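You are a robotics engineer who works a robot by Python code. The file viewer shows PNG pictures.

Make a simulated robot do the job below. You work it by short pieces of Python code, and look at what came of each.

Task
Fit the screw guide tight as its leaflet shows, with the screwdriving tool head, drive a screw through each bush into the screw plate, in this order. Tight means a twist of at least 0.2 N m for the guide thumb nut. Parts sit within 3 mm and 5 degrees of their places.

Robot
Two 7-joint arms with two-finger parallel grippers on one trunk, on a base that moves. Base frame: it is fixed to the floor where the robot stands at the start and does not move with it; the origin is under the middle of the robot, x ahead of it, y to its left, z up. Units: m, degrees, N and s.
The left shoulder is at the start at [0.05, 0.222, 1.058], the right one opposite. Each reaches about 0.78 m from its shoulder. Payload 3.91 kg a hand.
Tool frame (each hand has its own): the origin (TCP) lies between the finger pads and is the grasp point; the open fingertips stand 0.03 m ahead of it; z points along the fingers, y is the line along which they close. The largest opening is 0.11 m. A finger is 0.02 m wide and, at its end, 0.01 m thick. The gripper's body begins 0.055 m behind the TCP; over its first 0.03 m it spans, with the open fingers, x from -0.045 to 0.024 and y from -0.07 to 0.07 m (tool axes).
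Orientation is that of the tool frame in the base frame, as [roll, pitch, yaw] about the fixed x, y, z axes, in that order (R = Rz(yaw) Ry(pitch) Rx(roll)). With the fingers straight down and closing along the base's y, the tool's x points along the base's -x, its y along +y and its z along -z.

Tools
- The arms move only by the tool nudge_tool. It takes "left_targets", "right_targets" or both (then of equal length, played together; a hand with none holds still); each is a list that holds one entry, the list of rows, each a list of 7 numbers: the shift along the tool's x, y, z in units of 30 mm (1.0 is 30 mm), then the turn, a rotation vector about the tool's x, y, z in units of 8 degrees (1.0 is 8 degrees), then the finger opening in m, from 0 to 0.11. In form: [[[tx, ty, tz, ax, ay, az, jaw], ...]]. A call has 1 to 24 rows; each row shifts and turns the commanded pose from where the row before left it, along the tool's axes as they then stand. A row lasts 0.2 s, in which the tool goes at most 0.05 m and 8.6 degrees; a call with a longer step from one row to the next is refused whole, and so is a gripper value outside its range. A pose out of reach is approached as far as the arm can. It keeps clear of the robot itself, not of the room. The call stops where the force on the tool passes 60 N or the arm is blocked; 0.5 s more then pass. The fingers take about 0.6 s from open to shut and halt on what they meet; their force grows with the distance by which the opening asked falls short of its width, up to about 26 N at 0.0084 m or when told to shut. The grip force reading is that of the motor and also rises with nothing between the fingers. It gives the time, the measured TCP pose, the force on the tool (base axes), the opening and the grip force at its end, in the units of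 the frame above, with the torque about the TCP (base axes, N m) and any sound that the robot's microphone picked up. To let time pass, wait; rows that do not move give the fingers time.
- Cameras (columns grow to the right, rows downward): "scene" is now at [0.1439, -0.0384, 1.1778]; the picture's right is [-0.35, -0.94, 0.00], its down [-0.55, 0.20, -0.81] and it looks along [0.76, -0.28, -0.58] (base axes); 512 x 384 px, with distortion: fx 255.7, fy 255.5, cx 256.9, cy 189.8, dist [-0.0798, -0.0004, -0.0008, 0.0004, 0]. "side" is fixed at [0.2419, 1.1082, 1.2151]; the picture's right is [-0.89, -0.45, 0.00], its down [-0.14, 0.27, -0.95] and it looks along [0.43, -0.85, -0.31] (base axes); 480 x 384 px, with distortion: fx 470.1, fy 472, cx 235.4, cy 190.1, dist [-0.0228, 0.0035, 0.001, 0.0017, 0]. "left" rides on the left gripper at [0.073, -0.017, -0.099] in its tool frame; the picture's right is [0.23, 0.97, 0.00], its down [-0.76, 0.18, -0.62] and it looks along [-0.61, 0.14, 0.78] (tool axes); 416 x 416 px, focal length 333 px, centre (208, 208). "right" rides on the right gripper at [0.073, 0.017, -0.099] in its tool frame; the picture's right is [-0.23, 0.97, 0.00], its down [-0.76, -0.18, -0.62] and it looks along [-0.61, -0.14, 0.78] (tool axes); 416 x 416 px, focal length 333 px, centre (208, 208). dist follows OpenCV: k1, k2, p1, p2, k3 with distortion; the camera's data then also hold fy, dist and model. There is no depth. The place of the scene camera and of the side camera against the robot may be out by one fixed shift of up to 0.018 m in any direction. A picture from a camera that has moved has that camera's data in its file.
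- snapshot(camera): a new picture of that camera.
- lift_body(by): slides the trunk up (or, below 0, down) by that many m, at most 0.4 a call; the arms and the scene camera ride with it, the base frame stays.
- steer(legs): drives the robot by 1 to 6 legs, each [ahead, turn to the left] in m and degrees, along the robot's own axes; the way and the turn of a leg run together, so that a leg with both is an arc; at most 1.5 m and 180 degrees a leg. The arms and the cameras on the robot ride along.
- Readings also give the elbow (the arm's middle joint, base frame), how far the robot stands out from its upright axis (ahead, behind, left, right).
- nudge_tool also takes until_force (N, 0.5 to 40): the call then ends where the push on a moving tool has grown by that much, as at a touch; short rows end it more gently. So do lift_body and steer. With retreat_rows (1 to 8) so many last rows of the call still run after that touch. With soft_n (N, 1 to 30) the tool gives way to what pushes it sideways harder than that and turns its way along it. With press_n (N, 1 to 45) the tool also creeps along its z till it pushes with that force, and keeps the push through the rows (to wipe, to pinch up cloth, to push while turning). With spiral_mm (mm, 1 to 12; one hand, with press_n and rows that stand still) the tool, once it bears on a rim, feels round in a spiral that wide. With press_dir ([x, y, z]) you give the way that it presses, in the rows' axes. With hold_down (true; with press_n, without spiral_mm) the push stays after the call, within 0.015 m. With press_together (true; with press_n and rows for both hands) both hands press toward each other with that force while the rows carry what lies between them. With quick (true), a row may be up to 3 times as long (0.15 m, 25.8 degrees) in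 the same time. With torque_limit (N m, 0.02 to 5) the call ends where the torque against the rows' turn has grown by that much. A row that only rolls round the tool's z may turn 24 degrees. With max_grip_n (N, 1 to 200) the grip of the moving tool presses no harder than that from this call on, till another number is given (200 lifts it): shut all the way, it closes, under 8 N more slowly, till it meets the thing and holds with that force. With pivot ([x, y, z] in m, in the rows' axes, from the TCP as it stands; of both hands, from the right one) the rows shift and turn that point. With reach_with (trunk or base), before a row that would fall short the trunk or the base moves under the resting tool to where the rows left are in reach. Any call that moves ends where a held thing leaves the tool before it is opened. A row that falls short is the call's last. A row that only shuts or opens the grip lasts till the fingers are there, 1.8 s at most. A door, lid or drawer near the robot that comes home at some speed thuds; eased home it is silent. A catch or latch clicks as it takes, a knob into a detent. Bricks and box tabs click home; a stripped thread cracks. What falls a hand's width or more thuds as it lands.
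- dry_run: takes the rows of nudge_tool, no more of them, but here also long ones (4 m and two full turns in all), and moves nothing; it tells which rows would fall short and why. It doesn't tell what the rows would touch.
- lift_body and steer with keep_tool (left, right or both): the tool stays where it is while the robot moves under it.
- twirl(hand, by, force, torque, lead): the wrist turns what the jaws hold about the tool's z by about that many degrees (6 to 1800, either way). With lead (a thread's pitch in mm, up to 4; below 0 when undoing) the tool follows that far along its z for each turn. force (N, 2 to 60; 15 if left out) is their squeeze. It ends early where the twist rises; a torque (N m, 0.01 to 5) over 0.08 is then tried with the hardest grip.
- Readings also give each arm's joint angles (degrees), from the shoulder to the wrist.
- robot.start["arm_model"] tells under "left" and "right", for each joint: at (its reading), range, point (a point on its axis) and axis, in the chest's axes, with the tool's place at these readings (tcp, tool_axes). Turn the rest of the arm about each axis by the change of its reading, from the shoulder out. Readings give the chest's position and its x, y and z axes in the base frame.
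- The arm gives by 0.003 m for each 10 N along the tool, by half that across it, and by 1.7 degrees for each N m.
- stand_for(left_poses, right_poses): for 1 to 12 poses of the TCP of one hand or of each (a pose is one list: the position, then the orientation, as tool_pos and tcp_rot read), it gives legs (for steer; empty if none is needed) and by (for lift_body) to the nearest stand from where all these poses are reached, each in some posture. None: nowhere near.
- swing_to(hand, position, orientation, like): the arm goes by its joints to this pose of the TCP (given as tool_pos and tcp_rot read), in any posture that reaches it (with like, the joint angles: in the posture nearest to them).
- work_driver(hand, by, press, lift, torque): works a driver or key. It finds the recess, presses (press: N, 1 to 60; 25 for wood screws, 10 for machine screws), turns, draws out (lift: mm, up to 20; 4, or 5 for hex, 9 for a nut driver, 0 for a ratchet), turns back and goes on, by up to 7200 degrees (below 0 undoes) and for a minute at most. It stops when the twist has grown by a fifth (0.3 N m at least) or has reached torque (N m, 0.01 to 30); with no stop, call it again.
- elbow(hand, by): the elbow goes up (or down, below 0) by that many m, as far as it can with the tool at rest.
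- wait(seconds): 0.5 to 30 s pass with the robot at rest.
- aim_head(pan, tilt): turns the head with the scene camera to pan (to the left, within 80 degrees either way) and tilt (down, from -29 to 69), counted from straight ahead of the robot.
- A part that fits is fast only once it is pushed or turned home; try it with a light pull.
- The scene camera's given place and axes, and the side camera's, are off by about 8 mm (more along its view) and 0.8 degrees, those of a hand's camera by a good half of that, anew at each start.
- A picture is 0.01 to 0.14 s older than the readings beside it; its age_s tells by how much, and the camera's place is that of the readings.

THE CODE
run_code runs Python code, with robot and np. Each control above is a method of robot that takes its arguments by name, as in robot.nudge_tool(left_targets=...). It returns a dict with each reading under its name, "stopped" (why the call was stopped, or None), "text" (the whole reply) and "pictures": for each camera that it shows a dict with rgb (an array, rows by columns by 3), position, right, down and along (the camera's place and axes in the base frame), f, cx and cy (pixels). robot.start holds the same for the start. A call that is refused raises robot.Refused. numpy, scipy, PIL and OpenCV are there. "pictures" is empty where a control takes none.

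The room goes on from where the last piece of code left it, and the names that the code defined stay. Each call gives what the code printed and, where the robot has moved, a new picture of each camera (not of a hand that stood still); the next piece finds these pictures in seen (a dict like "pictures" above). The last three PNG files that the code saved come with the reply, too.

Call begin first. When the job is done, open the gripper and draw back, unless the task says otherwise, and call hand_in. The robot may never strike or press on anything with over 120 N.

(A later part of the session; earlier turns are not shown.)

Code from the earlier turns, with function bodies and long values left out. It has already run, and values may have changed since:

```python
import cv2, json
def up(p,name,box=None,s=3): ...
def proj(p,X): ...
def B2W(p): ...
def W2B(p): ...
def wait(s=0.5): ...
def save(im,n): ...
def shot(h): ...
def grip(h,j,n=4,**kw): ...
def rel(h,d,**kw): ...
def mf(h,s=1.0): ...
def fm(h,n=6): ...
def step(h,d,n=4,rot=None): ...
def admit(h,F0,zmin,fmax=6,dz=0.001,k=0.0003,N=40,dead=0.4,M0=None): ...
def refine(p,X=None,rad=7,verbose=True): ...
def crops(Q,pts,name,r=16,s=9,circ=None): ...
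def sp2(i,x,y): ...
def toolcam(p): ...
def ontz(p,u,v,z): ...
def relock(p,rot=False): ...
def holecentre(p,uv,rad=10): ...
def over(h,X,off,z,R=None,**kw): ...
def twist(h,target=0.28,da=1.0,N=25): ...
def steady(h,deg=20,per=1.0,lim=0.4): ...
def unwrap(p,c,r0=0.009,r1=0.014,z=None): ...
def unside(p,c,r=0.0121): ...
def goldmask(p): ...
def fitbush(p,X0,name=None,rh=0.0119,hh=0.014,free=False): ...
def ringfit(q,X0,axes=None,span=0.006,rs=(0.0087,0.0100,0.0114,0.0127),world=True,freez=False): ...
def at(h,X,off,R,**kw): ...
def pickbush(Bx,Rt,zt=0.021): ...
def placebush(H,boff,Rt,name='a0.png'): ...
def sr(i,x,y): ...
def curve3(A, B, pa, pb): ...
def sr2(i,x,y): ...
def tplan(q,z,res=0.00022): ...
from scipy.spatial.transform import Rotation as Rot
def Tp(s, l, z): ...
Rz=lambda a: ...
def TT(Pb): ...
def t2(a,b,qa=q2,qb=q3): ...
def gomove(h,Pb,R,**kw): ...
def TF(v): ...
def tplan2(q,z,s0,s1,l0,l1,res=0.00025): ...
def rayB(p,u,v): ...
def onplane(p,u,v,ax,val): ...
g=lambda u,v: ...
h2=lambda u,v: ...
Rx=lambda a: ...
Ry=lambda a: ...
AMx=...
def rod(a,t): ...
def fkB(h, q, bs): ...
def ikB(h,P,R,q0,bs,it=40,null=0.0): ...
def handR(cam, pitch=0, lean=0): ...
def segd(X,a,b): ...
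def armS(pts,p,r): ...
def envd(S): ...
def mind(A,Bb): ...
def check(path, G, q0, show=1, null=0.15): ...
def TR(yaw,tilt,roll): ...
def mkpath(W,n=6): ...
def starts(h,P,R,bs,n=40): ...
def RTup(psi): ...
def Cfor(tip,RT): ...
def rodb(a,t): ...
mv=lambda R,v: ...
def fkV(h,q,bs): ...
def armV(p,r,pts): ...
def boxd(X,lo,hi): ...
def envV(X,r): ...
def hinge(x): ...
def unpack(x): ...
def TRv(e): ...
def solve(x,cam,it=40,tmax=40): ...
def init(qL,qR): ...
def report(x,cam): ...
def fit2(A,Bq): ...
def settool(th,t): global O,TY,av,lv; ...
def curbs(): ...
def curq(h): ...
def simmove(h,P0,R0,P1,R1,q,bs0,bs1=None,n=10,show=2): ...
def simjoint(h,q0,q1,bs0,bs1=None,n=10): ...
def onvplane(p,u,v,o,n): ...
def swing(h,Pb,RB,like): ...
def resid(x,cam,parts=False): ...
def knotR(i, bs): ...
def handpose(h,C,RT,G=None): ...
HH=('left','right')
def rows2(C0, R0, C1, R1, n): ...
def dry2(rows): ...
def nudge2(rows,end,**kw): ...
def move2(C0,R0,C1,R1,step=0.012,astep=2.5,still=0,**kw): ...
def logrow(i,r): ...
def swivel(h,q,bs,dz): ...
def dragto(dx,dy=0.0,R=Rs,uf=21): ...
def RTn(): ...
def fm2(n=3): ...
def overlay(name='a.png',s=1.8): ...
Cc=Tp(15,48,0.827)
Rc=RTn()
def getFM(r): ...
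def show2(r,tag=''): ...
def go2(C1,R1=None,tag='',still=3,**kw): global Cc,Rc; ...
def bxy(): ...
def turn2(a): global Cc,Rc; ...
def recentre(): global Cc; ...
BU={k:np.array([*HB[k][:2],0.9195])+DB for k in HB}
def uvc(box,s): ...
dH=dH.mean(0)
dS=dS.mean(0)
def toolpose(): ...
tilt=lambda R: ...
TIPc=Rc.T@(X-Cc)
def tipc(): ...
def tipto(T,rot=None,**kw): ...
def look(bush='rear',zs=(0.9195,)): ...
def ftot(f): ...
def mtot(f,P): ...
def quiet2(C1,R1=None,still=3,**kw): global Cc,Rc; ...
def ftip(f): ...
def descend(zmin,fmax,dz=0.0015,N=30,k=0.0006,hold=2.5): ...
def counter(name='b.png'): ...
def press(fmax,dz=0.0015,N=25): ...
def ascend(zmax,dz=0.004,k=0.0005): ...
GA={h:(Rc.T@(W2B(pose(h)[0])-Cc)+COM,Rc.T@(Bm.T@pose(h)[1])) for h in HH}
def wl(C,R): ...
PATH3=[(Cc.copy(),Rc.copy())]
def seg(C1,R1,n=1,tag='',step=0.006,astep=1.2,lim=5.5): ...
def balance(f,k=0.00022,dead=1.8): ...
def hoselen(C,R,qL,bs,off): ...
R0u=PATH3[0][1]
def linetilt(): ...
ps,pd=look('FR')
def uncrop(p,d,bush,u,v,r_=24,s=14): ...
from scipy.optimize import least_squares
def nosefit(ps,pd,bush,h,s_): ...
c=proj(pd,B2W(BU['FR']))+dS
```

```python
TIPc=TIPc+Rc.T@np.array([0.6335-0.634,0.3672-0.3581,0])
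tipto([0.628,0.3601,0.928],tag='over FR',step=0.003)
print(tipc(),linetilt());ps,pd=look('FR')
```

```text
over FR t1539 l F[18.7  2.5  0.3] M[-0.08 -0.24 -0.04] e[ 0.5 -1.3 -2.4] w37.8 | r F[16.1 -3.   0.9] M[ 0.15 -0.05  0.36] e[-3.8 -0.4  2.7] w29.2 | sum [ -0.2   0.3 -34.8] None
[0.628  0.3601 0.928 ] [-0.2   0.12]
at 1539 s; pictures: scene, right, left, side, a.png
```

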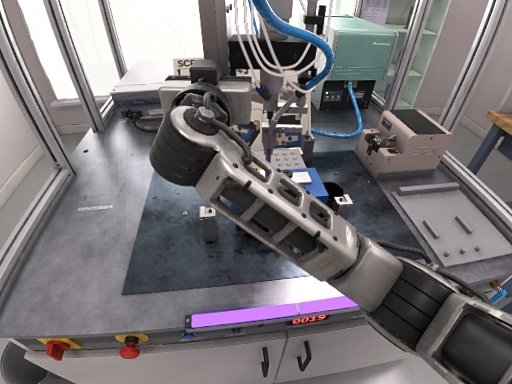

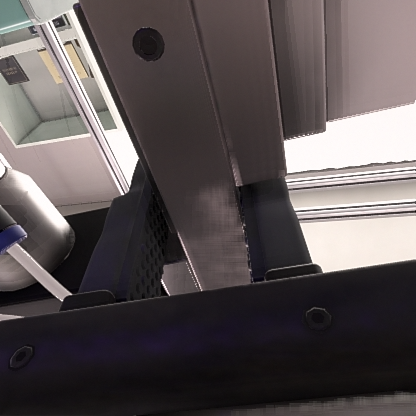

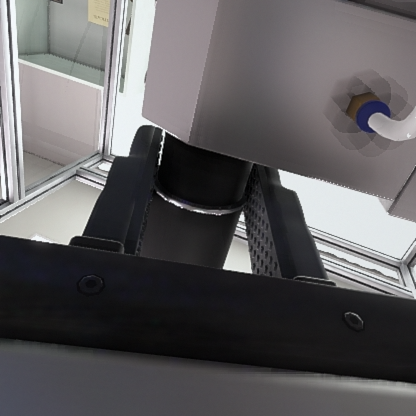

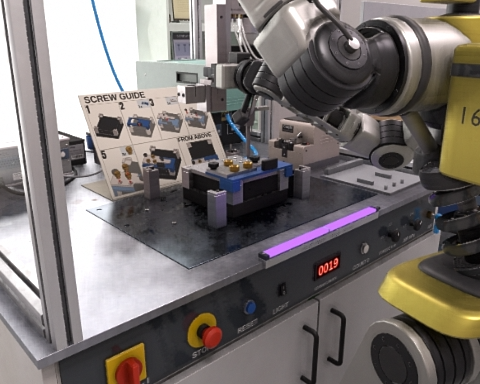

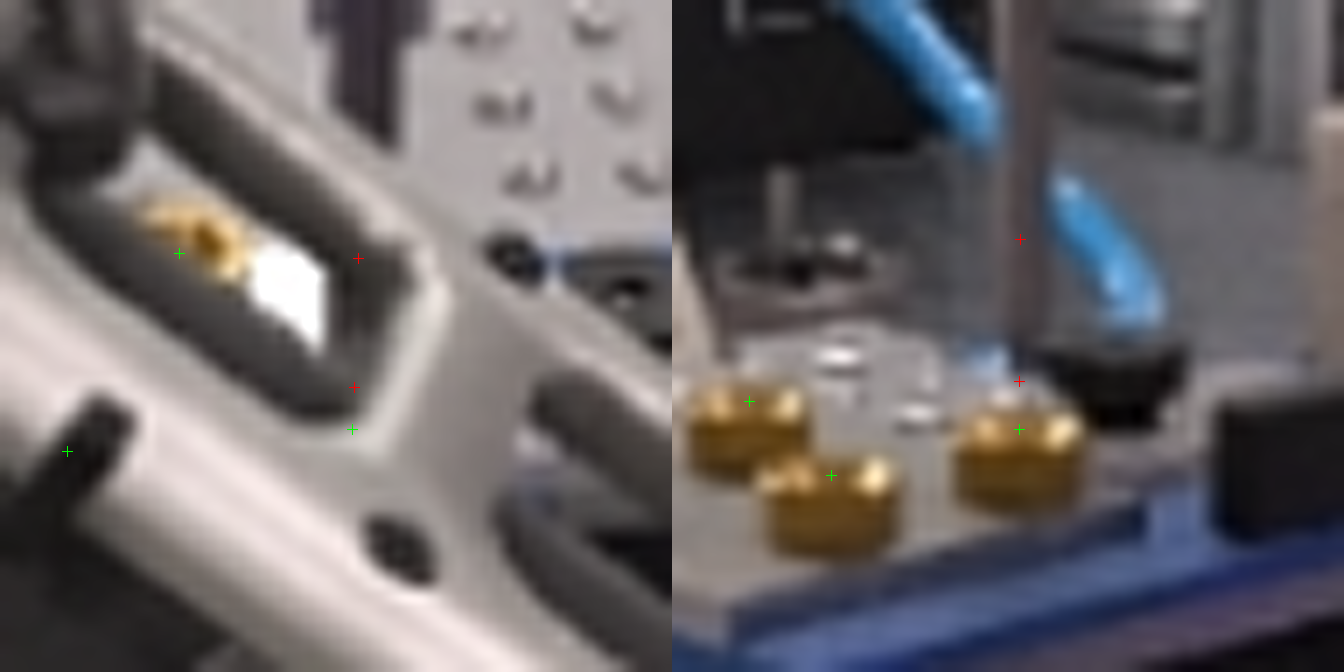

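```python
tipto([0.628,0.3597,0.925],tag='hover',step=0.003)
f=fm2(3);FB=ftot(f);MB=mtot(f,tipc());MB2=MB-np.cross([0,0,0.40],FB)
print(FB,MB)
dF=descend(0.885,4.5,N=30)
ps,pd=look('FR')
```

```text
hover t1540 l F[18.5  2.4 -0.1] M[-0.1  -0.28 -0.06] e[ 0.8 -1.4 -2.2] w37.8 | r F[16.3 -2.8  0.6] M[ 0.15 -0.04  0.28] e[-2.9  0.9  2. ] w29.2 | sum [  0.4   0.2 -34.8] None
[ -0.1232  -0.0323 -34.4333] [-1.0284 -0.0862  0.0189]
t1543 tip [0.628  0.3597 0.925 ] Ftip [0.2 0.  0.2] Fz L/R -18.6 -15.6 ez 1.0
t1544 tip [0.628  0.3597 0.9235] Ftip [ 0.1 -0.1  0.2] Fz L/R -18.9 -15.4 ez 2.0
t1544 tip [0.628  0.3597 0.922 ] Ftip [-0.3 -0.2  0.3] Fz L/R -17.9 -16.3 ez 2.7
t1545 tip [0.628  0.3597 0.9205] Ftip [ 0.2  0.1 -0.7] Fz L/R -19.8 -15.3 ez 1.1
t1546 tip [0.628  0.3597 0.919 ] Ftip [-0.   0.  -0.3] Fz L/R -18.5 -16.2 ez 1.7
t1548 tip [0.628  0.3597 0.9175] Ftip [ 0.1  0.2 -0.1] Fz L/R -18.4 -16.1 ez 1.4
t1549 tip [0.628  0.3597 0.916 ] Ftip [-0.2 -0.1 -0.1] Fz L/R -18.5 -16.0 ez 0.8
t1550 tip [0.628  0.3597 0.9145] Ftip [-0.1  0.3  0. ] Fz L/R -17.7 -16.7 ez 1.8
t1550 tip [0.628  0.3597 0.913 ] Ftip [ 0.2 -0.3 -0.1] Fz L/R -17.6 -16.9 ez 1.5
t1551 tip [0.628  0.3597 0.9115] Ftip [ 1.2 -0.6  0.2] Fz L/R -17.6 -16.6 ez 2.1
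t1552 tip [0.6287 0.3593 0.91  ] Ftip [ 0.7 -0.2 -0.1] Fz L/R -17.7 -16.8 ez 2.4
t1553 tip [0.6291 0.3593 0.9085] Ftip [ 1.2 -0.2  0. ] Fz L/R -17.7 -16.7 ez 1.3
t1554 tip [0.6299 0.3593 0.907 ] Ftip [ 0.5 -0.1  0.5] Fz L/R -17.7 -16.3 ez 1.8
t1555 tip [0.6302 0.3593 0.9055] Ftip [ 0.2 -0.3  0.1] Fz L/R -17.7 -16.7 ez 1.2
t1556 tip [0.6302 0.3593 0.904 ] Ftip [0.6 0.2 0.7] Fz L/R -17.3 -16.3 ez 2.2
t1557 tip [0.6305 0.3593 0.9025] Ftip [ 0.6 -0.4  0.9] Fz L/R -17.1 -16.5 ez 0.9
t1558 tip [0.6309 0.3593 0.901 ] Ftip [ 0.5 -1.   1.1] Fz L/R -16.0 -17.4 ez 1.9
t1558 tip [0.6312 0.3587 0.8995] Ftip [ 0.3 -0.1  1.9] Fz L/R -16.5 -16.0 ez 1.0
t1560 tip [0.6312 0.3587 0.898 ] Ftip [ 0.2 -0.5  2.1] Fz L/R -16.6 -15.7 ez 0.6
t1561 tip [0.6312 0.3584 0.8965] Ftip [ 0.7 -0.   3.4] Fz L/R -14.9 -16.1 ez 1.3
t1562 tip [0.6317 0.3584 0.895 ] Ftip [ 0.6 -0.4  3. ] Fz L/R -14.8 -16.6 ez 1.3
t1563 tip [0.632  0.3584 0.8935] Ftip [ 0.2 -0.9  3.8] Fz L/R -14.4 -16.2 ez 1.9
t1564 tip [0.632  0.3579 0.892 ] Ftip [0.3 0.  4.5] Fz L/R -15.0 -14.9 ez 2.1
t1565 tip [0.632  0.3579 0.8905] Ftip [-0.2 -0.4  5.2] Fz L/R -13.3 -15.9 ez 1.5
at 1565 s; pictures: scene, right, left, side, a.png
```

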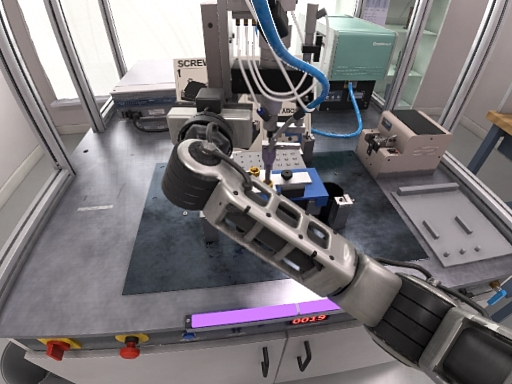

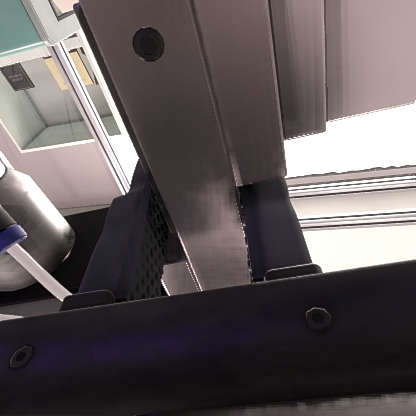

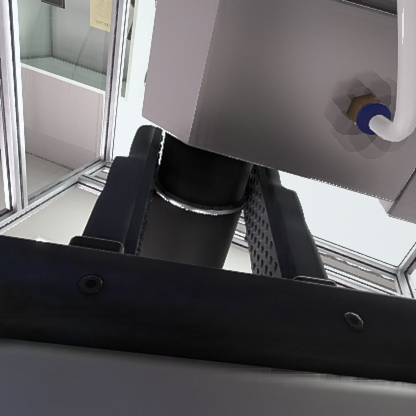

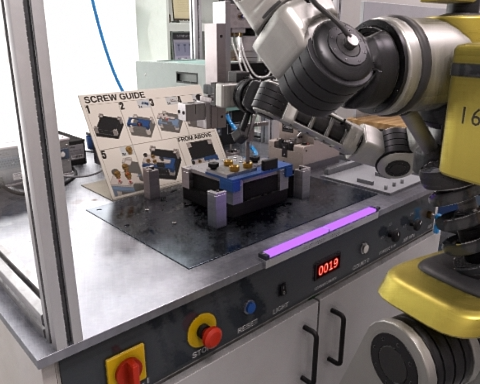

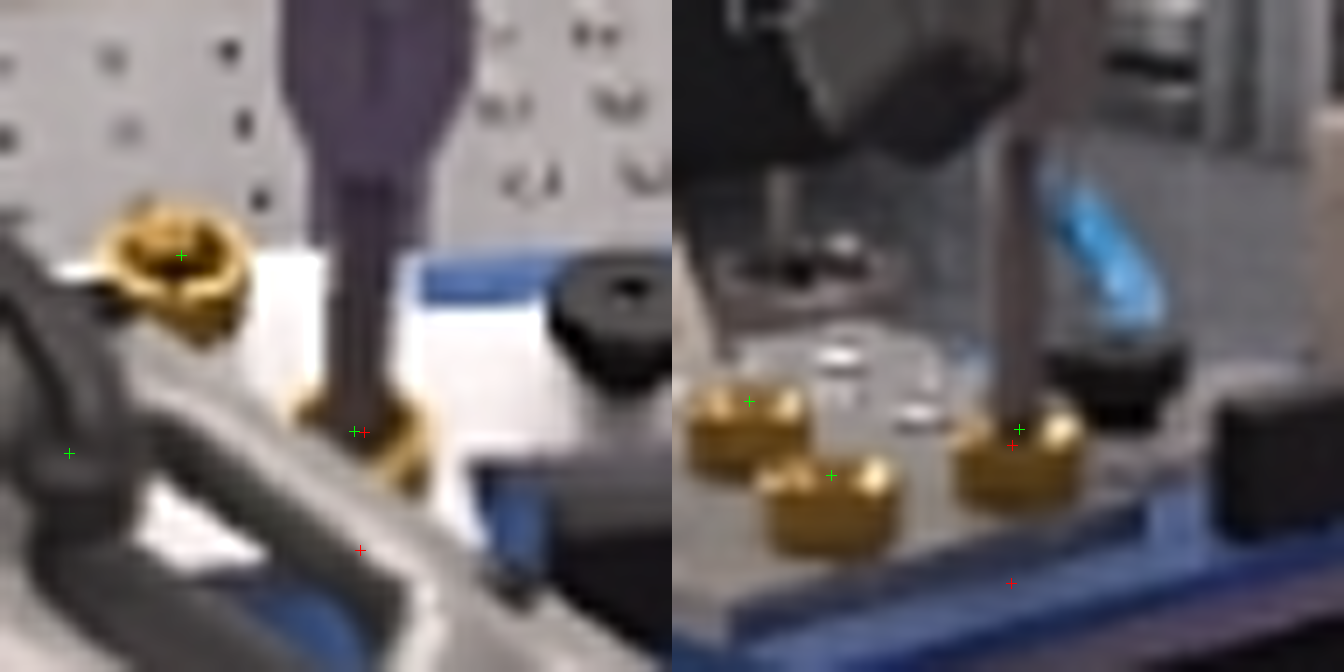

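```python
r=press(30,N=20)
print(r['text'][-400:])
ps,pd=look('FR');counter()
```

```text
t1565.8 tip [0.632  0.3579 0.889 ] Ftip [ 0.1 -0.2  5.4] Fz L/R -13.1 -16.0 z 1.1998 Mz 0.10
t1566.9 tip [0.632  0.3579 0.8875] Ftip [-0.   0.3  6.1] Fz L/R -13.0 -15.3 z 1.1987 Mz 0.01
t1568.0 tip [0.632  0.3579 0.886 ] Ftip [0.5 0.1 6.6] Fz L/R -12.8 -15.0 z 1.1971 Mz 0.05
t1569.1 tip [0.632  0.3579 0.8845] Ftip [0.2 0.6 9.9] Fz L/R -10.9 -13.6 z 1.1966 Mz 0.05
t1570.2 tip [0.632  0.3579 0.883 ] Ftip [ 0.4  0.4 13.4] Fz L/R -9.1 -11.9 z 1.1954 Mz 0.07
t1571.3 tip [0.632  0.3579 0.8815] Ftip [ 0.6  0.8 14.8] Fz L/R -8.3 -11.3 z 1.1935 Mz 0.03
t1572.4 tip [0.632  0.3579 0.88  ] Ftip [ 0.5  0.5 16.7] Fz L/R -7.5 -10.2 z 1.1932 Mz 0.11
t1573.5 tip [0.632  0.3579 0.8785] Ftip [ 0.6  0.7 17.2] Fz L/R -7.8 -9.4 z 1.1912 Mz 0.11
t1574.6 tip [0.632  0.3579 0.877 ] Ftip [ 0.9  0.5 18.2] Fz L/R -7.7 -8.5 z 1.1905 Mz 0.04
t1575.7 tip [0.632  0.3579 0.8755] Ftip [ 0.9  0.9 19.8] Fz L/R -7.7 -6.9 z 1.1885 Mz 0.05
t1576.8 tip [0.632  0.3579 0.874 ] Ftip [ 1.   0.5 20.7] Fz L/R -7.7 -6.1 z 1.1876 Mz 0.08
t1577.9 tip [0.632  0.3579 0.8725] Ftip [ 0.9  0.8 22.5] Fz L/R -6.7 -5.2 z 1.1861 Mz 0.06
t1579.0 tip [0.632  0.3579 0.871 ] Ftip [ 1.   0.6 23.3] Fz L/R -7.3 -3.8 z 1.1844 Mz 0.08
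t1580.1 tip [0.632  0.3579 0.8695] Ftip [ 1.4  1.4 24.1] Fz L/R -7.1 -3.3 z 1.1838 Mz 0.07
t1581.2 tip [0.632  0.3579 0.868 ] Ftip [ 1.2  1.1 26.3] Fz L/R -5.9 -2.2 z 1.1837 Mz 0.04
t1582.3 tip [0.632  0.3579 0.8665] Ftip [ 1.4  1.7 29. ] Fz L/R -4.1 -1.3 z 1.1834 Mz -0.05
t1583.4 tip [0.632  0.3579 0.865 ] Ftip [ 1.2  2.  32.1] Fz L/R -2.3 -0.0 z 1.1832 Mz 0.03
 tool's z of: [130.0, -280.0]
right joints allow a turn about the tool's z of: [90.0, -300.0]
trunk travel left (down, up): [-0.416, 0.066]
robot x, y, heading: [0.2298, 0.3959, -35.2]
stands out: [0.57, 0.293, 0.381, 0.293]
chest position: [0.2304, 0.3947, 1.1736]
chest axes: [[0.8156, -0.5786, -0.0008], [0.5786, 0.8156, -0.0017], [0.0017, 0.0009, 1.0]]
head pan, tilt: [7.9, 42.0]
stops so far: 3
at 1583 s; pictures: scene, right, left, side, a.png, b.png
```

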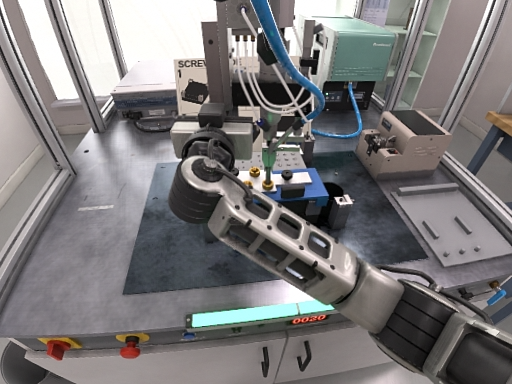

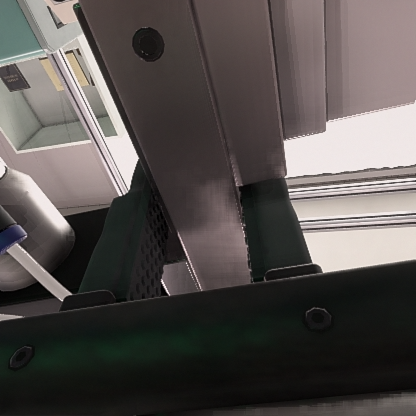

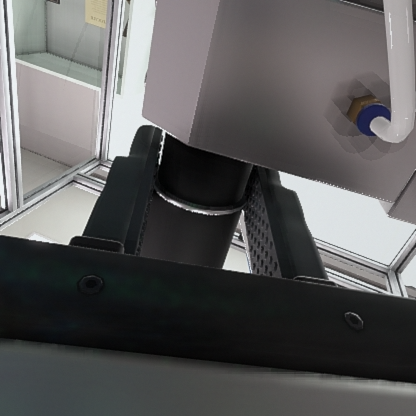

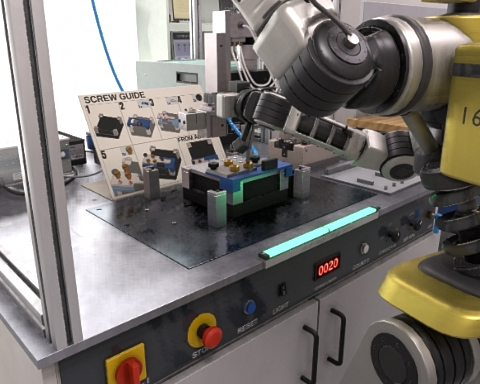

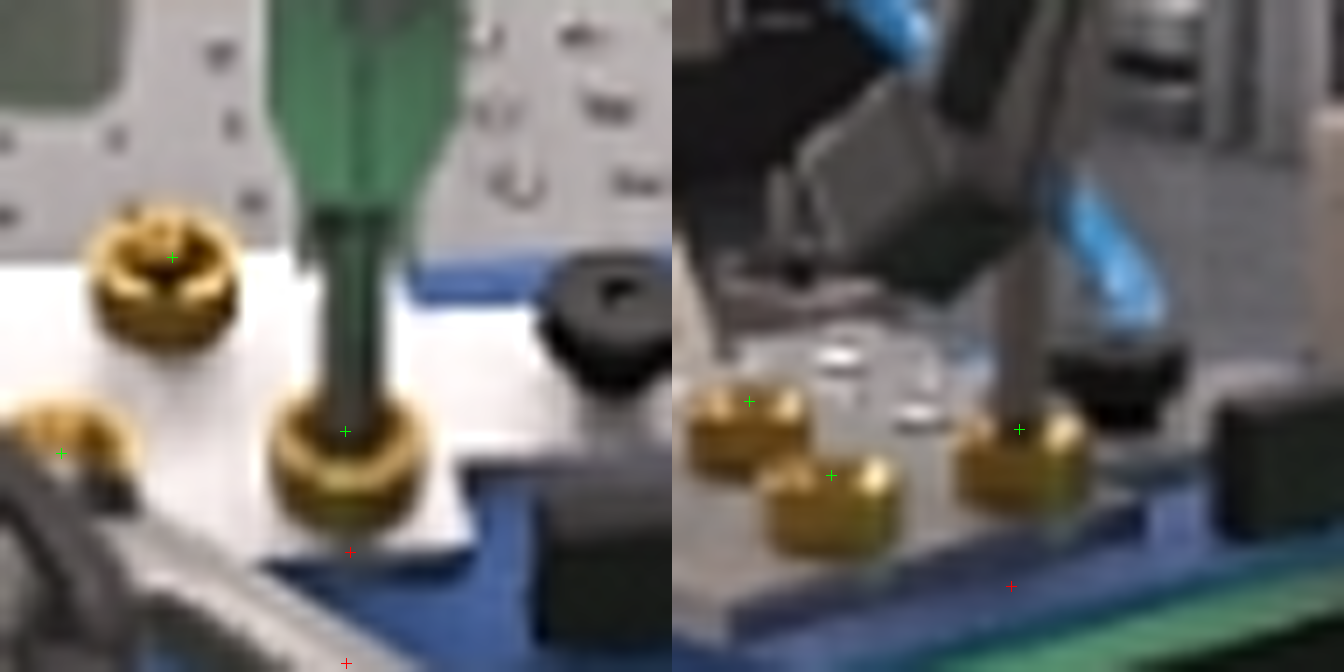

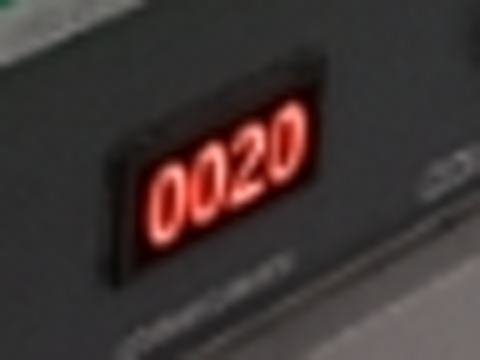

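```python
p=shot('right');print('right cam',W2B(p['position']))
dF=ascend(0.932)
ps,pd=look('FR');counter();cur=overlay('c.png');print(linetilt());f=show2(wait(0.5))
```

```text
right cam [0.5328 0.4724 1.0079]
t1584 tip [0.632  0.3579 0.869 ] Ftip [ 1.4  0.9 24.8] Fz L/R -6.8 -2.8
t1585 tip [0.632  0.3579 0.873 ] Ftip [ 1.2  0.2 22.7] Fz L/R -6.6 -5.2
t1586 tip [0.632  0.3579 0.877 ] Ftip [ 0.9 -0.1 18.3] Fz L/R -7.4 -8.7
t1587 tip [0.632  0.3579 0.881 ] Ftip [ 1.8  0.4 14.9] Fz L/R -9.2 -10.4
t1588 tip [0.632  0.3579 0.885 ] Ftip [ 0.4 -0.2 11.1] Fz L/R -9.5 -13.8
t1589 tip [0.632  0.3579 0.889 ] Ftip [ 1.  -0.1  3.4] Fz L/R -13.7 -17.3
t1590 tip [0.6325 0.3579 0.893 ] Ftip [0.1 0.1 2.9] Fz L/R -14.8 -16.8
t1591 tip [0.6325 0.3579 0.897 ] Ftip [ 0.1 -0.3  1.4] Fz L/R -15.6 -17.5
t1592 tip [0.6325 0.3579 0.901 ] Ftip [-0.1  0.3  0.3] Fz L/R -16.2 -17.9
t1593 tip [0.6325 0.3579 0.905 ] Ftip [-0.2  0.   0.1] Fz L/R -16.0 -18.3
t1594 tip [0.6325 0.3579 0.909 ] Ftip [-0.  -0.1 -0.4] Fz L/R -17.6 -17.3
t1595 tip [0.6325 0.3579 0.913 ] Ftip [ 0.1  0.1 -0.2] Fz L/R -17.3 -17.3
t1596 tip [0.6325 0.3579 0.917 ] Ftip [-0.2 -0.1 -0.7] Fz L/R -16.7 -18.4
t1596 tip [0.6325 0.3579 0.921 ] Ftip [0.3 0.1 0.1] Fz L/R -16.4 -17.9
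t1597 tip [0.6325 0.3579 0.925 ] Ftip [ 0.2  0.2 -0.6] Fz L/R -17.7 -17.3
t1598 tip [0.6325 0.3579 0.929 ] Ftip [-0.   0.2 -0.6] Fz L/R -16.7 -18.3
t1599 tip [0.6325 0.3579 0.933 ] Ftip [ 0.2  0.1 -0.4] Fz L/R -17.6 -17.2
[-0.64 -0.06]
 t1600 l F[17.8  1.4 -0.5] M[-0.09 -0.26 -0.17] e[ 1.1 -0.9 -2.2] w37.8 | r F[17.3 -2.5  1.4] M[0.15 0.02 0.26] e[-2.4 -1.3  1.5] w29.2 | sum [  0.2   0.9 -35.1] None
at 1600 s; pictures: scene, right, left, side, a.png, b.png, c.png
```

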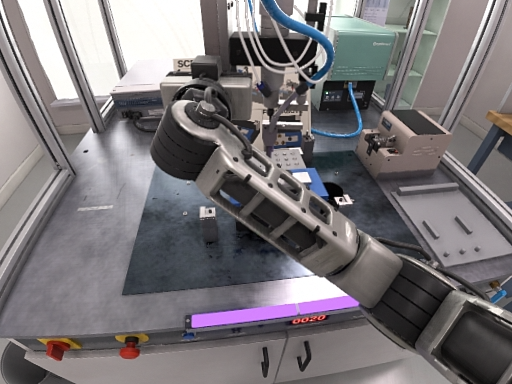

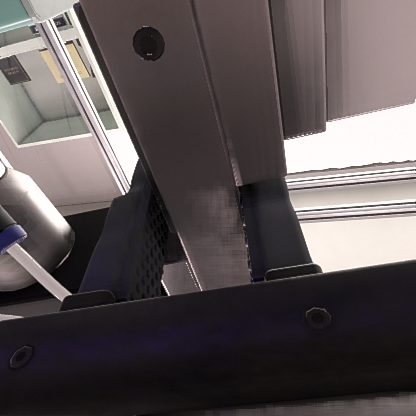

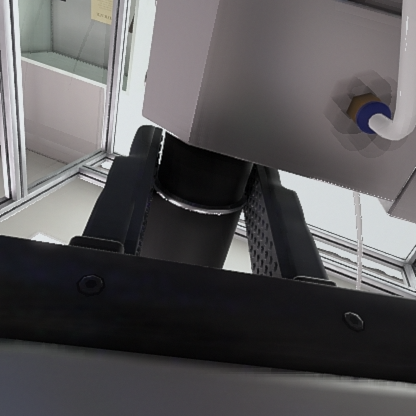

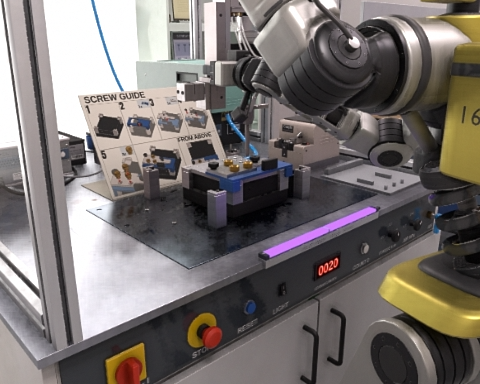

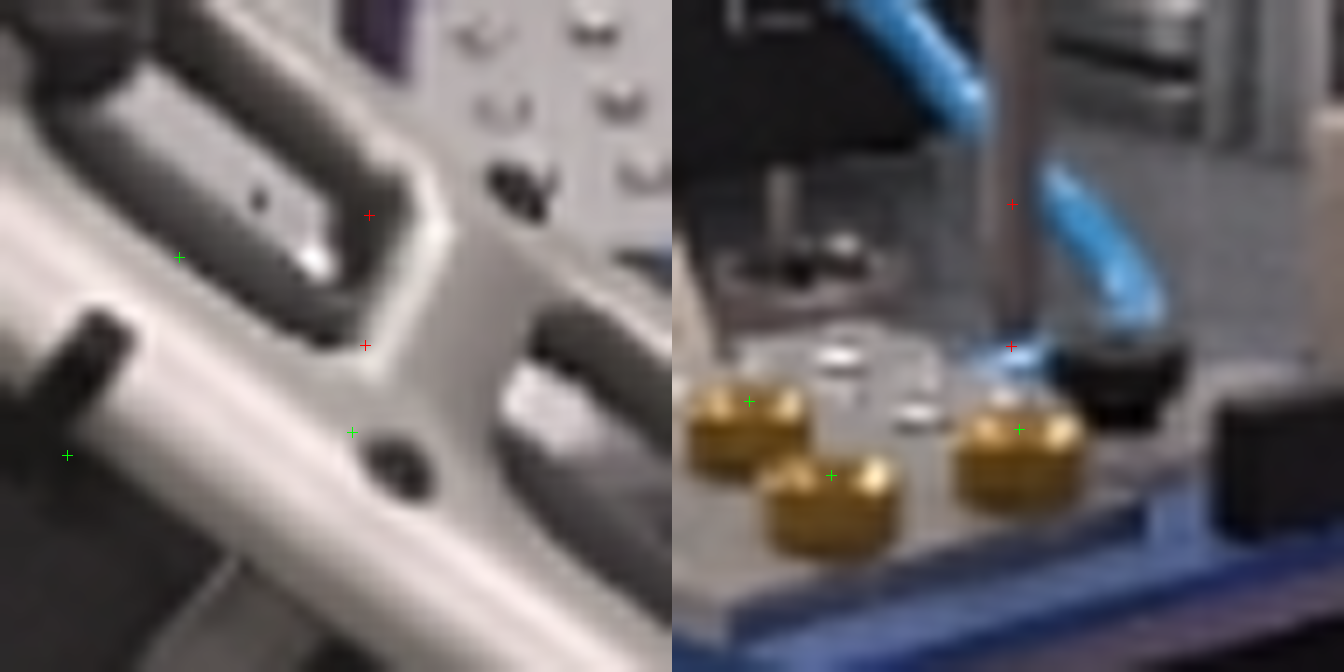

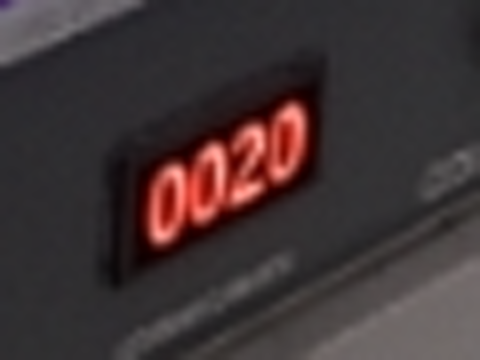

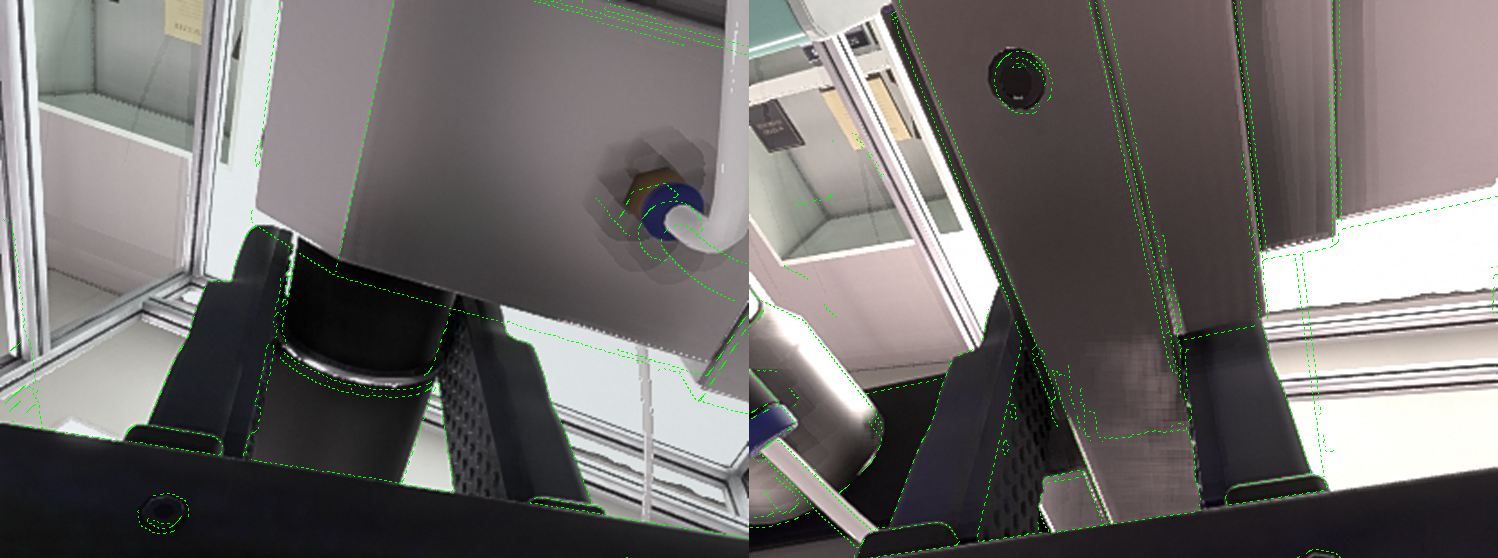

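```python
print(PATH3[-3:], R0u)
print(Rot.from_matrix(Rc@R0u.T).as_rotvec(degrees=True))
print(curq('left'),curq('right'),curbs())
```

```text
[(array([0.654 , 0.413 , 1.2574]), array([[ 0.0247,  0.5039, -0.8634],
       [ 0.0089, -0.8638, -0.5038],
       [-0.9997,  0.0047, -0.0258]])), (array([0.6284, 0.4038, 1.2574]), array([[ 0.0254, -0.0827, -0.9963],
       [-0.0068, -0.9966,  0.0825],
       [-0.9997,  0.0047, -0.0258]])), (array([0.6324, 0.4041, 1.2414]), array([[ 0.0247, -0.1692, -0.9853],
       [-0.009 , -0.9856,  0.1691],
       [-0.9997,  0.0047, -0.0258]]))] [[ 0.0247  0.5039 -0.8634]
 [ 0.0089 -0.8638 -0.5038]
 [-0.9997  0.0047 -0.0258]]
[ -0.   0. -40.]
[ 148.    21.4 -120.3  105.2 -129.    57.3  -79.5] [ 50.9 -14.5 -58.4  88.1 -38.8 -74.1  58.3] (np.float64(0.07982134734954127), np.float64(0.4494478863086396), -14.520000000000003, np.float64(1.1749999999999998))
at 1600 s; pictures: none, as the robot has not moved
```

```python
print({h:AMx[h]['rg'].tolist() for h in HH})
q0={h:curq(h) for h in HH};bs=curbs()
for dy in (0,5,10):
    R1=Rz(dy)@Rc
    W=[(Cc,Rc,bs),(np.array([0.6325,0.4017,0.933])-R1@TIPc,R1,bs),(np.array([0.6325,0.4017,0.865])-R1@TIPc,R1,bs)]
    print('dy',dy);res=check(mkpath(W,4),GA,q0,show=4)
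    print('hose',[round(hoselen(W[2][0],R1,res[-1]['left'],bs,off),4) for off in (0,0.03,0.06)])
print('FR hose',[round(hoselen(np.array([0.6325,0.3579,0.865])-Rc@TIPc,Rc,q0['left'],bs,off),4) for off in (0,0.03,0.06)])
def dryto(T,R1,n=8):
    rows,end=rows2(Cc,Rc,np.array(T)-R1@TIPc,R1,n);return dry2(rows)
print(dryto([0.6325,0.4017,0.933],Rc))
print(dryto([0.6325,0.4017,0.865],Rc))
```

```text
{'left': [[-66.0, 170.0], [-23.0, 147.0], [-147.0, 147.0], [2.0, 144.0], [-164.0, 164.0], [-115.0, 115.0], [-172.0, 172.0]], 'right': [[-66.0, 170.0], [-23.0, 147.0], [-147.0, 147.0], [2.0, 144.0], [-164.0, 164.0], [-115.0, 115.0], [-172.0, 172.0]]}
dy 0
0 L [ 144   23 -116  106 -132   61  -81] 0.000 R [ 52 -13 -60  88 -38 -75  59] 0.000 | tool-arm 0.13 0.13 env 0.13 0.13 arms 0.08 body 0.33 {'left': np.float64(0.36), 'fix': np.float64(0.01), 'tab': np.float64(0.13), 'leaf': np.float64(0.3)}
4 L [ 136   35 -105  112 -136   66  -91] 0.000 R [ 58 -18 -67  80 -35 -79  66] 0.000 | tool-arm 0.13 0.13 env 0.08 0.14 arms 0.08 body 0.32 {'left': np.float64(0.32), 'fix': np.float64(0.01), 'tab': np.float64(0.13), 'leaf': np.float64(0.3)}
8 L [ 125   37 -104  119 -148   72  -85] 0.000 R [ 55 -16 -74  76 -38 -78  76] 0.000 | tool-arm 0.13 0.13 env 0.08 0.08 arms 0.08 body 0.32 {'left': np.float64(0.32), 'fix': np.float64(-0.01), 'tab': np.float64(0.06), 'leaf': np.float64(0.28)}
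hose [np.float64(1.0445), np.float64(1.0529), np.float64(1.0652)]
dy 5
0 L [ 144   23 -116  106 -132   61  -81] 0.000 R [ 52 -13 -60  88 -38 -75  59] 0.000 | tool-arm 0.13 0.13 env 0.13 0.13 arms 0.08 body 0.33 {'left': np.float64(0.36), 'fix': np.float64(0.01), 'tab': np.float64(0.13), 'leaf': np.float64(0.3)}
4 L [ 137   31 -107  111 -135   72  -88] 0.000 R [ 57 -15 -66  85 -33 -76  64] 0.000 | tool-arm 0.13 0.13 env 0.10 0.14 arms 0.08 body 0.32 {'left': np.float64(0.32), 'fix': np.float64(0.01), 'tab': np.float64(0.13), 'leaf': np.float64(0.3)}
8 L [ 128   32 -107  118 -146   77  -81] 0.000 R [ 53 -12 -74  82 -37 -74  74] 0.000 | tool-arm 0.13 0.13 env 0.10 0.08 arms 0.08 body 0.32 {'left': np.float64(0.32), 'fix': np.float64(-0.01), 'tab': np.float64(0.06), 'leaf': np.float64(0.28)}
hose [np.float64(1.0535), np.float64(1.059), np.float64(1.0682)]
dy 10
0 L [ 144   23 -116  106 -132   61  -81] 0.000 R [ 52 -13 -60  88 -38 -75  59] 0.000 | tool-arm 0.13 0.13 env 0.13 0.13 arms 0.08 body 0.33 {'left': np.float64(0.36), 'fix': np.float64(0.01), 'tab': np.float64(0.13), 'leaf': np.float64(0.3)}
4 L [ 138   27 -108  109 -133   77  -85] 0.000 R [ 56 -12 -66  91 -30 -73  62] 0.000 | tool-arm 0.13 0.13 env 0.11 0.14 arms 0.08 body 0.32 {'left': np.float64(0.32), 'fix': np.float64(0.01), 'tab': np.float64(0.13), 'leaf': np.float64(0.3)}
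8 L [ 130   28 -110  116 -143   82  -78] 0.000 R [ 52  -9 -73  87 -35 -70  72] 0.000 | tool-arm 0.13 0.13 env 0.12 0.08 arms 0.08 body 0.32 {'left': np.float64(0.32), 'fix': np.float64(-0.01), 'tab': np.float64(0.06), 'leaf': np.float64(0.28)}
hose [np.float64(1.0621), np.float64(1.0649), np.float64(1.0715)]
FR hose [np.float64(1.0551), np.float64(1.0658), np.float64(1.079)]
every row is in reach
every row is in reach
at 1600 s; pictures: scene, side
```

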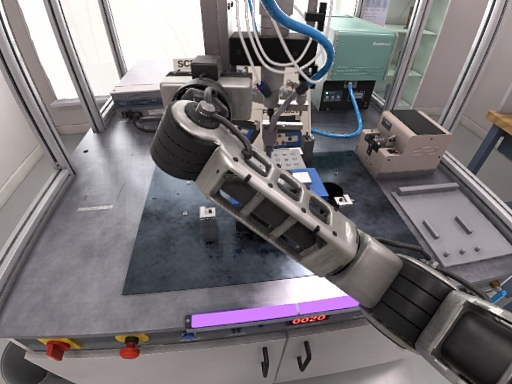

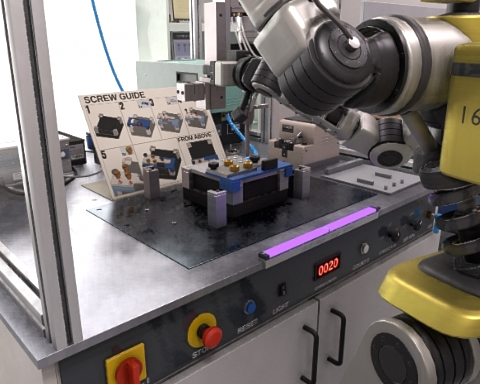

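```python
seg(np.array([0.6315,0.4022,0.935])-Rc@TIPc,Rc,n=2,tag='to FL',step=0.004)
tipto([0.6315,0.4022,0.928],tag='over FL',step=0.003)
print(tipc(),linetilt(),curq('right'),curq('left'));ps,pd=look('FL')
```

```text
to FL t1602 l F[16.2  2.2 -0.5] M[-0.09 -0.26 -0.2 ] e[ 1.7 -1.1 -0.9] w37.8 | r F[19.1 -2.8  1.3] M[0.17 0.07 0.19] e[-3.2 -0.1  2.7] w29.2 | sum [  0.1   0.3 -35.4] None
to FL t1604 l F[15.5  2.8 -0.6] M[-0.11 -0.26 -0.16] e[ 1.2 -0.4 -1.3] w37.8 | r F[19.4 -2.6  1.6] M[ 0.2  -0.01  0.24] e[-4.  -1.2  3.4] w29.2 | sum [ -0.1  -0.4 -34.9] None
over FL t1605 l F[15.7  3.   0.2] M[-0.14 -0.25 -0.13] e[ 1.  -2.1 -1. ] w37.8 | r F[19.5 -2.9  0.7] M[ 0.17 -0.05  0.25] e[-2.4 -1.6  3.9] w29.2 | sum [ -0.1  -0.2 -35.1] None
[0.6315 0.4022 0.928 ] [-0.27  0.09] [ 57.6 -18.8 -66.2  80.3 -35.8 -78.9  66.4] [ 148.6   30.7 -119.9  112.  -131.4   58.   -82.2]
at 1605 s; pictures: scene, right, left, side, a.png
```

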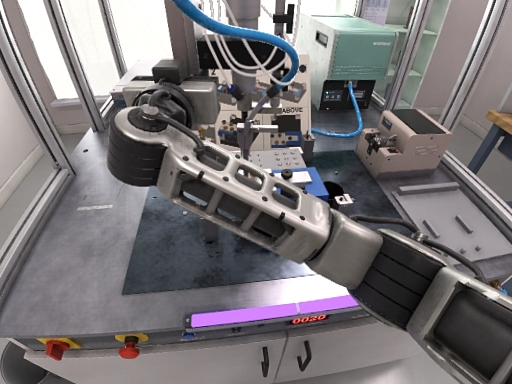

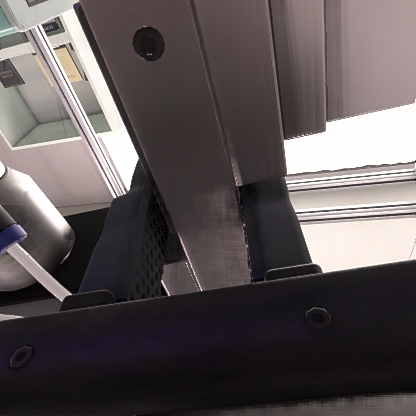

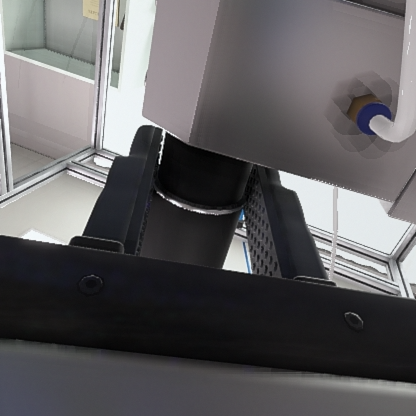

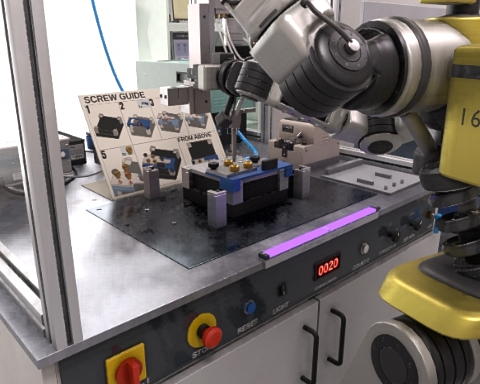

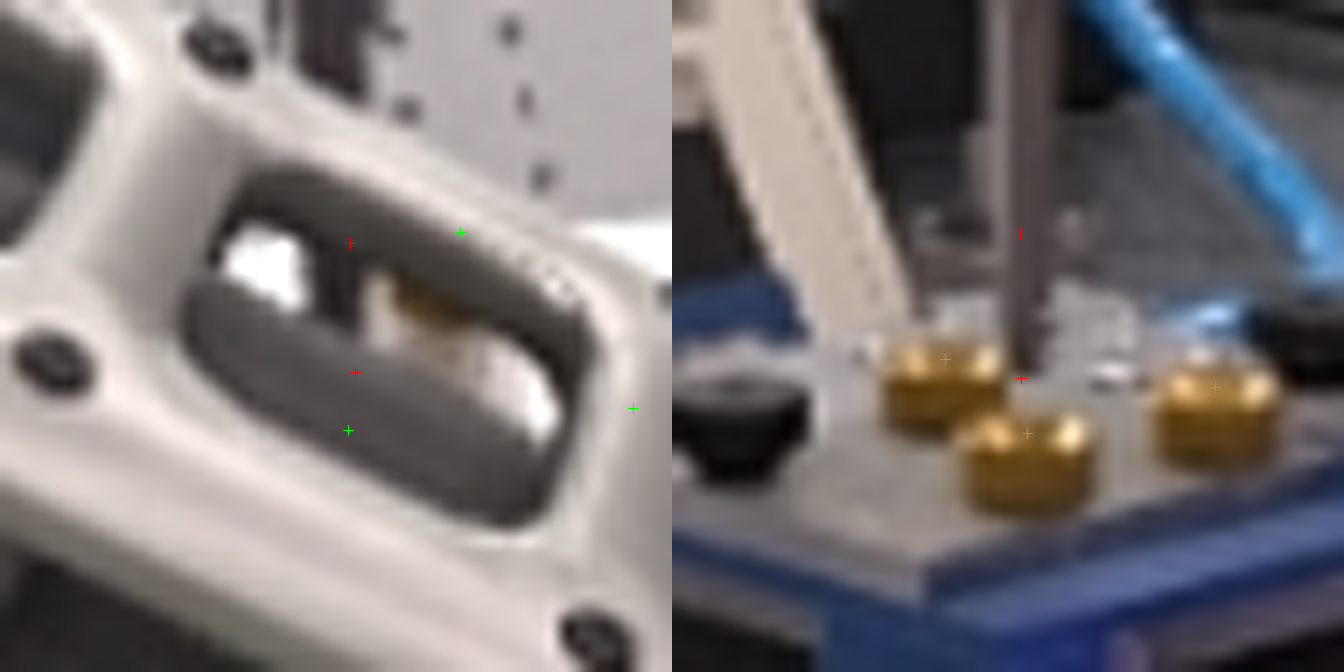

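```python
tipto([0.632,0.4012,0.924],tag='hover',step=0.003)
f=fm2(3);FB=ftot(f);MB=mtot(f,tipc());MB2=MB-np.cross([0,0,0.40],FB)
print(FB,MB)
dF=descend(0.885,4.5,N=30)
ps,pd=look('FL');print(curq('right'))
```

```text
hover t1606 l F[15.9  2.4 -0.8] M[-0.07 -0.24 -0.23] e[ 1.5 -1.9 -0.3] w37.8 | r F[19.1 -2.5  1.6] M[0.23 0.05 0.19] e[-4.4 -2.3  3.6] w29.2 | sum [  0.1  -0.1 -35.1] None
[  0.3843  -0.1685 -35.23  ] [-1.0335  0.0947  0.0084]
t1608 tip [0.632  0.4012 0.924 ] Ftip [-0.1  0.2  0.5] Fz L/R -15.3 -19.4 ez 1.4
t1609 tip [0.632  0.4012 0.9225] Ftip [-0.1  0.1  0.1] Fz L/R -16.1 -19.1 ez 0.6
t1610 tip [0.632  0.4012 0.921 ] Ftip [-0.1  0.1  0.3] Fz L/R -15.8 -19.1 ez 0.8
t1611 tip [0.632  0.4012 0.9195] Ftip [-0.1  0.4  0.2] Fz L/R -15.8 -19.1 ez 0.7
t1612 tip [0.632  0.4012 0.918 ] Ftip [-0.2 -0.1 -0.4] Fz L/R -16.2 -19.4 ez 1.4
t1613 tip [0.632  0.4012 0.9165] Ftip [-0.1  0.   0.4] Fz L/R -15.3 -19.5 ez 0.8
t1614 tip [0.632  0.4012 0.915 ] Ftip [0.1 0.2 0.4] Fz L/R -15.1 -19.7 ez 1.6
t1615 tip [0.632  0.4012 0.9135] Ftip [-0.   0.1  0.8] Fz L/R -15.0 -19.4 ez 1.6
t1616 tip [0.632  0.4012 0.912 ] Ftip [-0.1 -0.   0.1] Fz L/R -15.6 -19.5 ez 0.5
t1616 tip [0.632  0.4012 0.9105] Ftip [-0.   0.1  0.2] Fz L/R -15.6 -19.4 ez 1.5
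t1617 tip [0.632  0.4012 0.909 ] Ftip [-0.2 -0.   0.7] Fz L/R -15.5 -19.0 ez 1.4
t1618 tip [0.632  0.4012 0.9075] Ftip [-0.1  0.1  0. ] Fz L/R -15.4 -19.8 ez 1.1
t1619 tip [0.632  0.4012 0.906 ] Ftip [-0.   0.3  0. ] Fz L/R -16.0 -19.2 ez 1.7
t1620 tip [0.632  0.4012 0.9045] Ftip [-0.2  0.3  0.6] Fz L/R -16.1 -18.6 ez 1.4
t1621 tip [0.632  0.4012 0.903 ] Ftip [-0.1  0.4  0.4] Fz L/R -15.8 -19.0 ez 0.6
t1622 tip [0.632  0.4012 0.9015] Ftip [ 0.1 -0.2  0.3] Fz L/R -16.2 -18.8 ez 1.7
t1623 tip [0.632  0.4012 0.9   ] Ftip [0.6 0.2 0.6] Fz L/R -15.8 -18.8 ez 0.9
t1624 tip [0.6323 0.4012 0.8985] Ftip [-0.   0.  -0.5] Fz L/R -16.3 -19.4 ez 0.4
t1625 tip [0.6323 0.4012 0.897 ] Ftip [0.3 0.2 0.4] Fz L/R -15.2 -19.6 ez 0.9
t1626 tip [0.6323 0.4012 0.8955] Ftip [0.6 0.  0.2] Fz L/R -15.3 -19.7 ez 0.8
t1626 tip [0.6327 0.4012 0.894 ] Ftip [0.1 0.  0.3] Fz L/R -15.2 -19.7 ez 1.3
t1627 tip [0.6327 0.4012 0.8925] Ftip [ 0.8 -0.2  0.5] Fz L/R -15.8 -18.9 ez 1.3
t1628 tip [0.6331 0.4012 0.891 ] Ftip [-0.2 -0.   0.3] Fz L/R -15.1 -19.8 ez 1.1
t1629 tip [0.6331 0.4012 0.8895] Ftip [-0.3 -0.8  0.6] Fz L/R -15.4 -19.2 ez 0.5
t1630 tip [0.6331 0.4007 0.888 ] Ftip [-0.4 -0.1  0. ] Fz L/R -14.8 -20.4 ez 1.3
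t1631 tip [0.6331 0.4007 0.8865] Ftip [-0.7 -0.3  3.2] Fz L/R -13.6 -18.3 ez 1.5
t1632 tip [0.6327 0.4007 0.885 ] Ftip [0.8 0.7 6.7] Fz L/R -11.3 -17.2 ez 1.4
t1633 tip [0.6332 0.4011 0.885 ] Ftip [ 0.3 -0.4  6.9] Fz L/R -10.5 -17.8 ez 1.5
[ 53.4 -17.2 -69.1  78.6 -39.8 -76.5  71.3]
at 1633 s; pictures: scene, right, left, side, a.png
```

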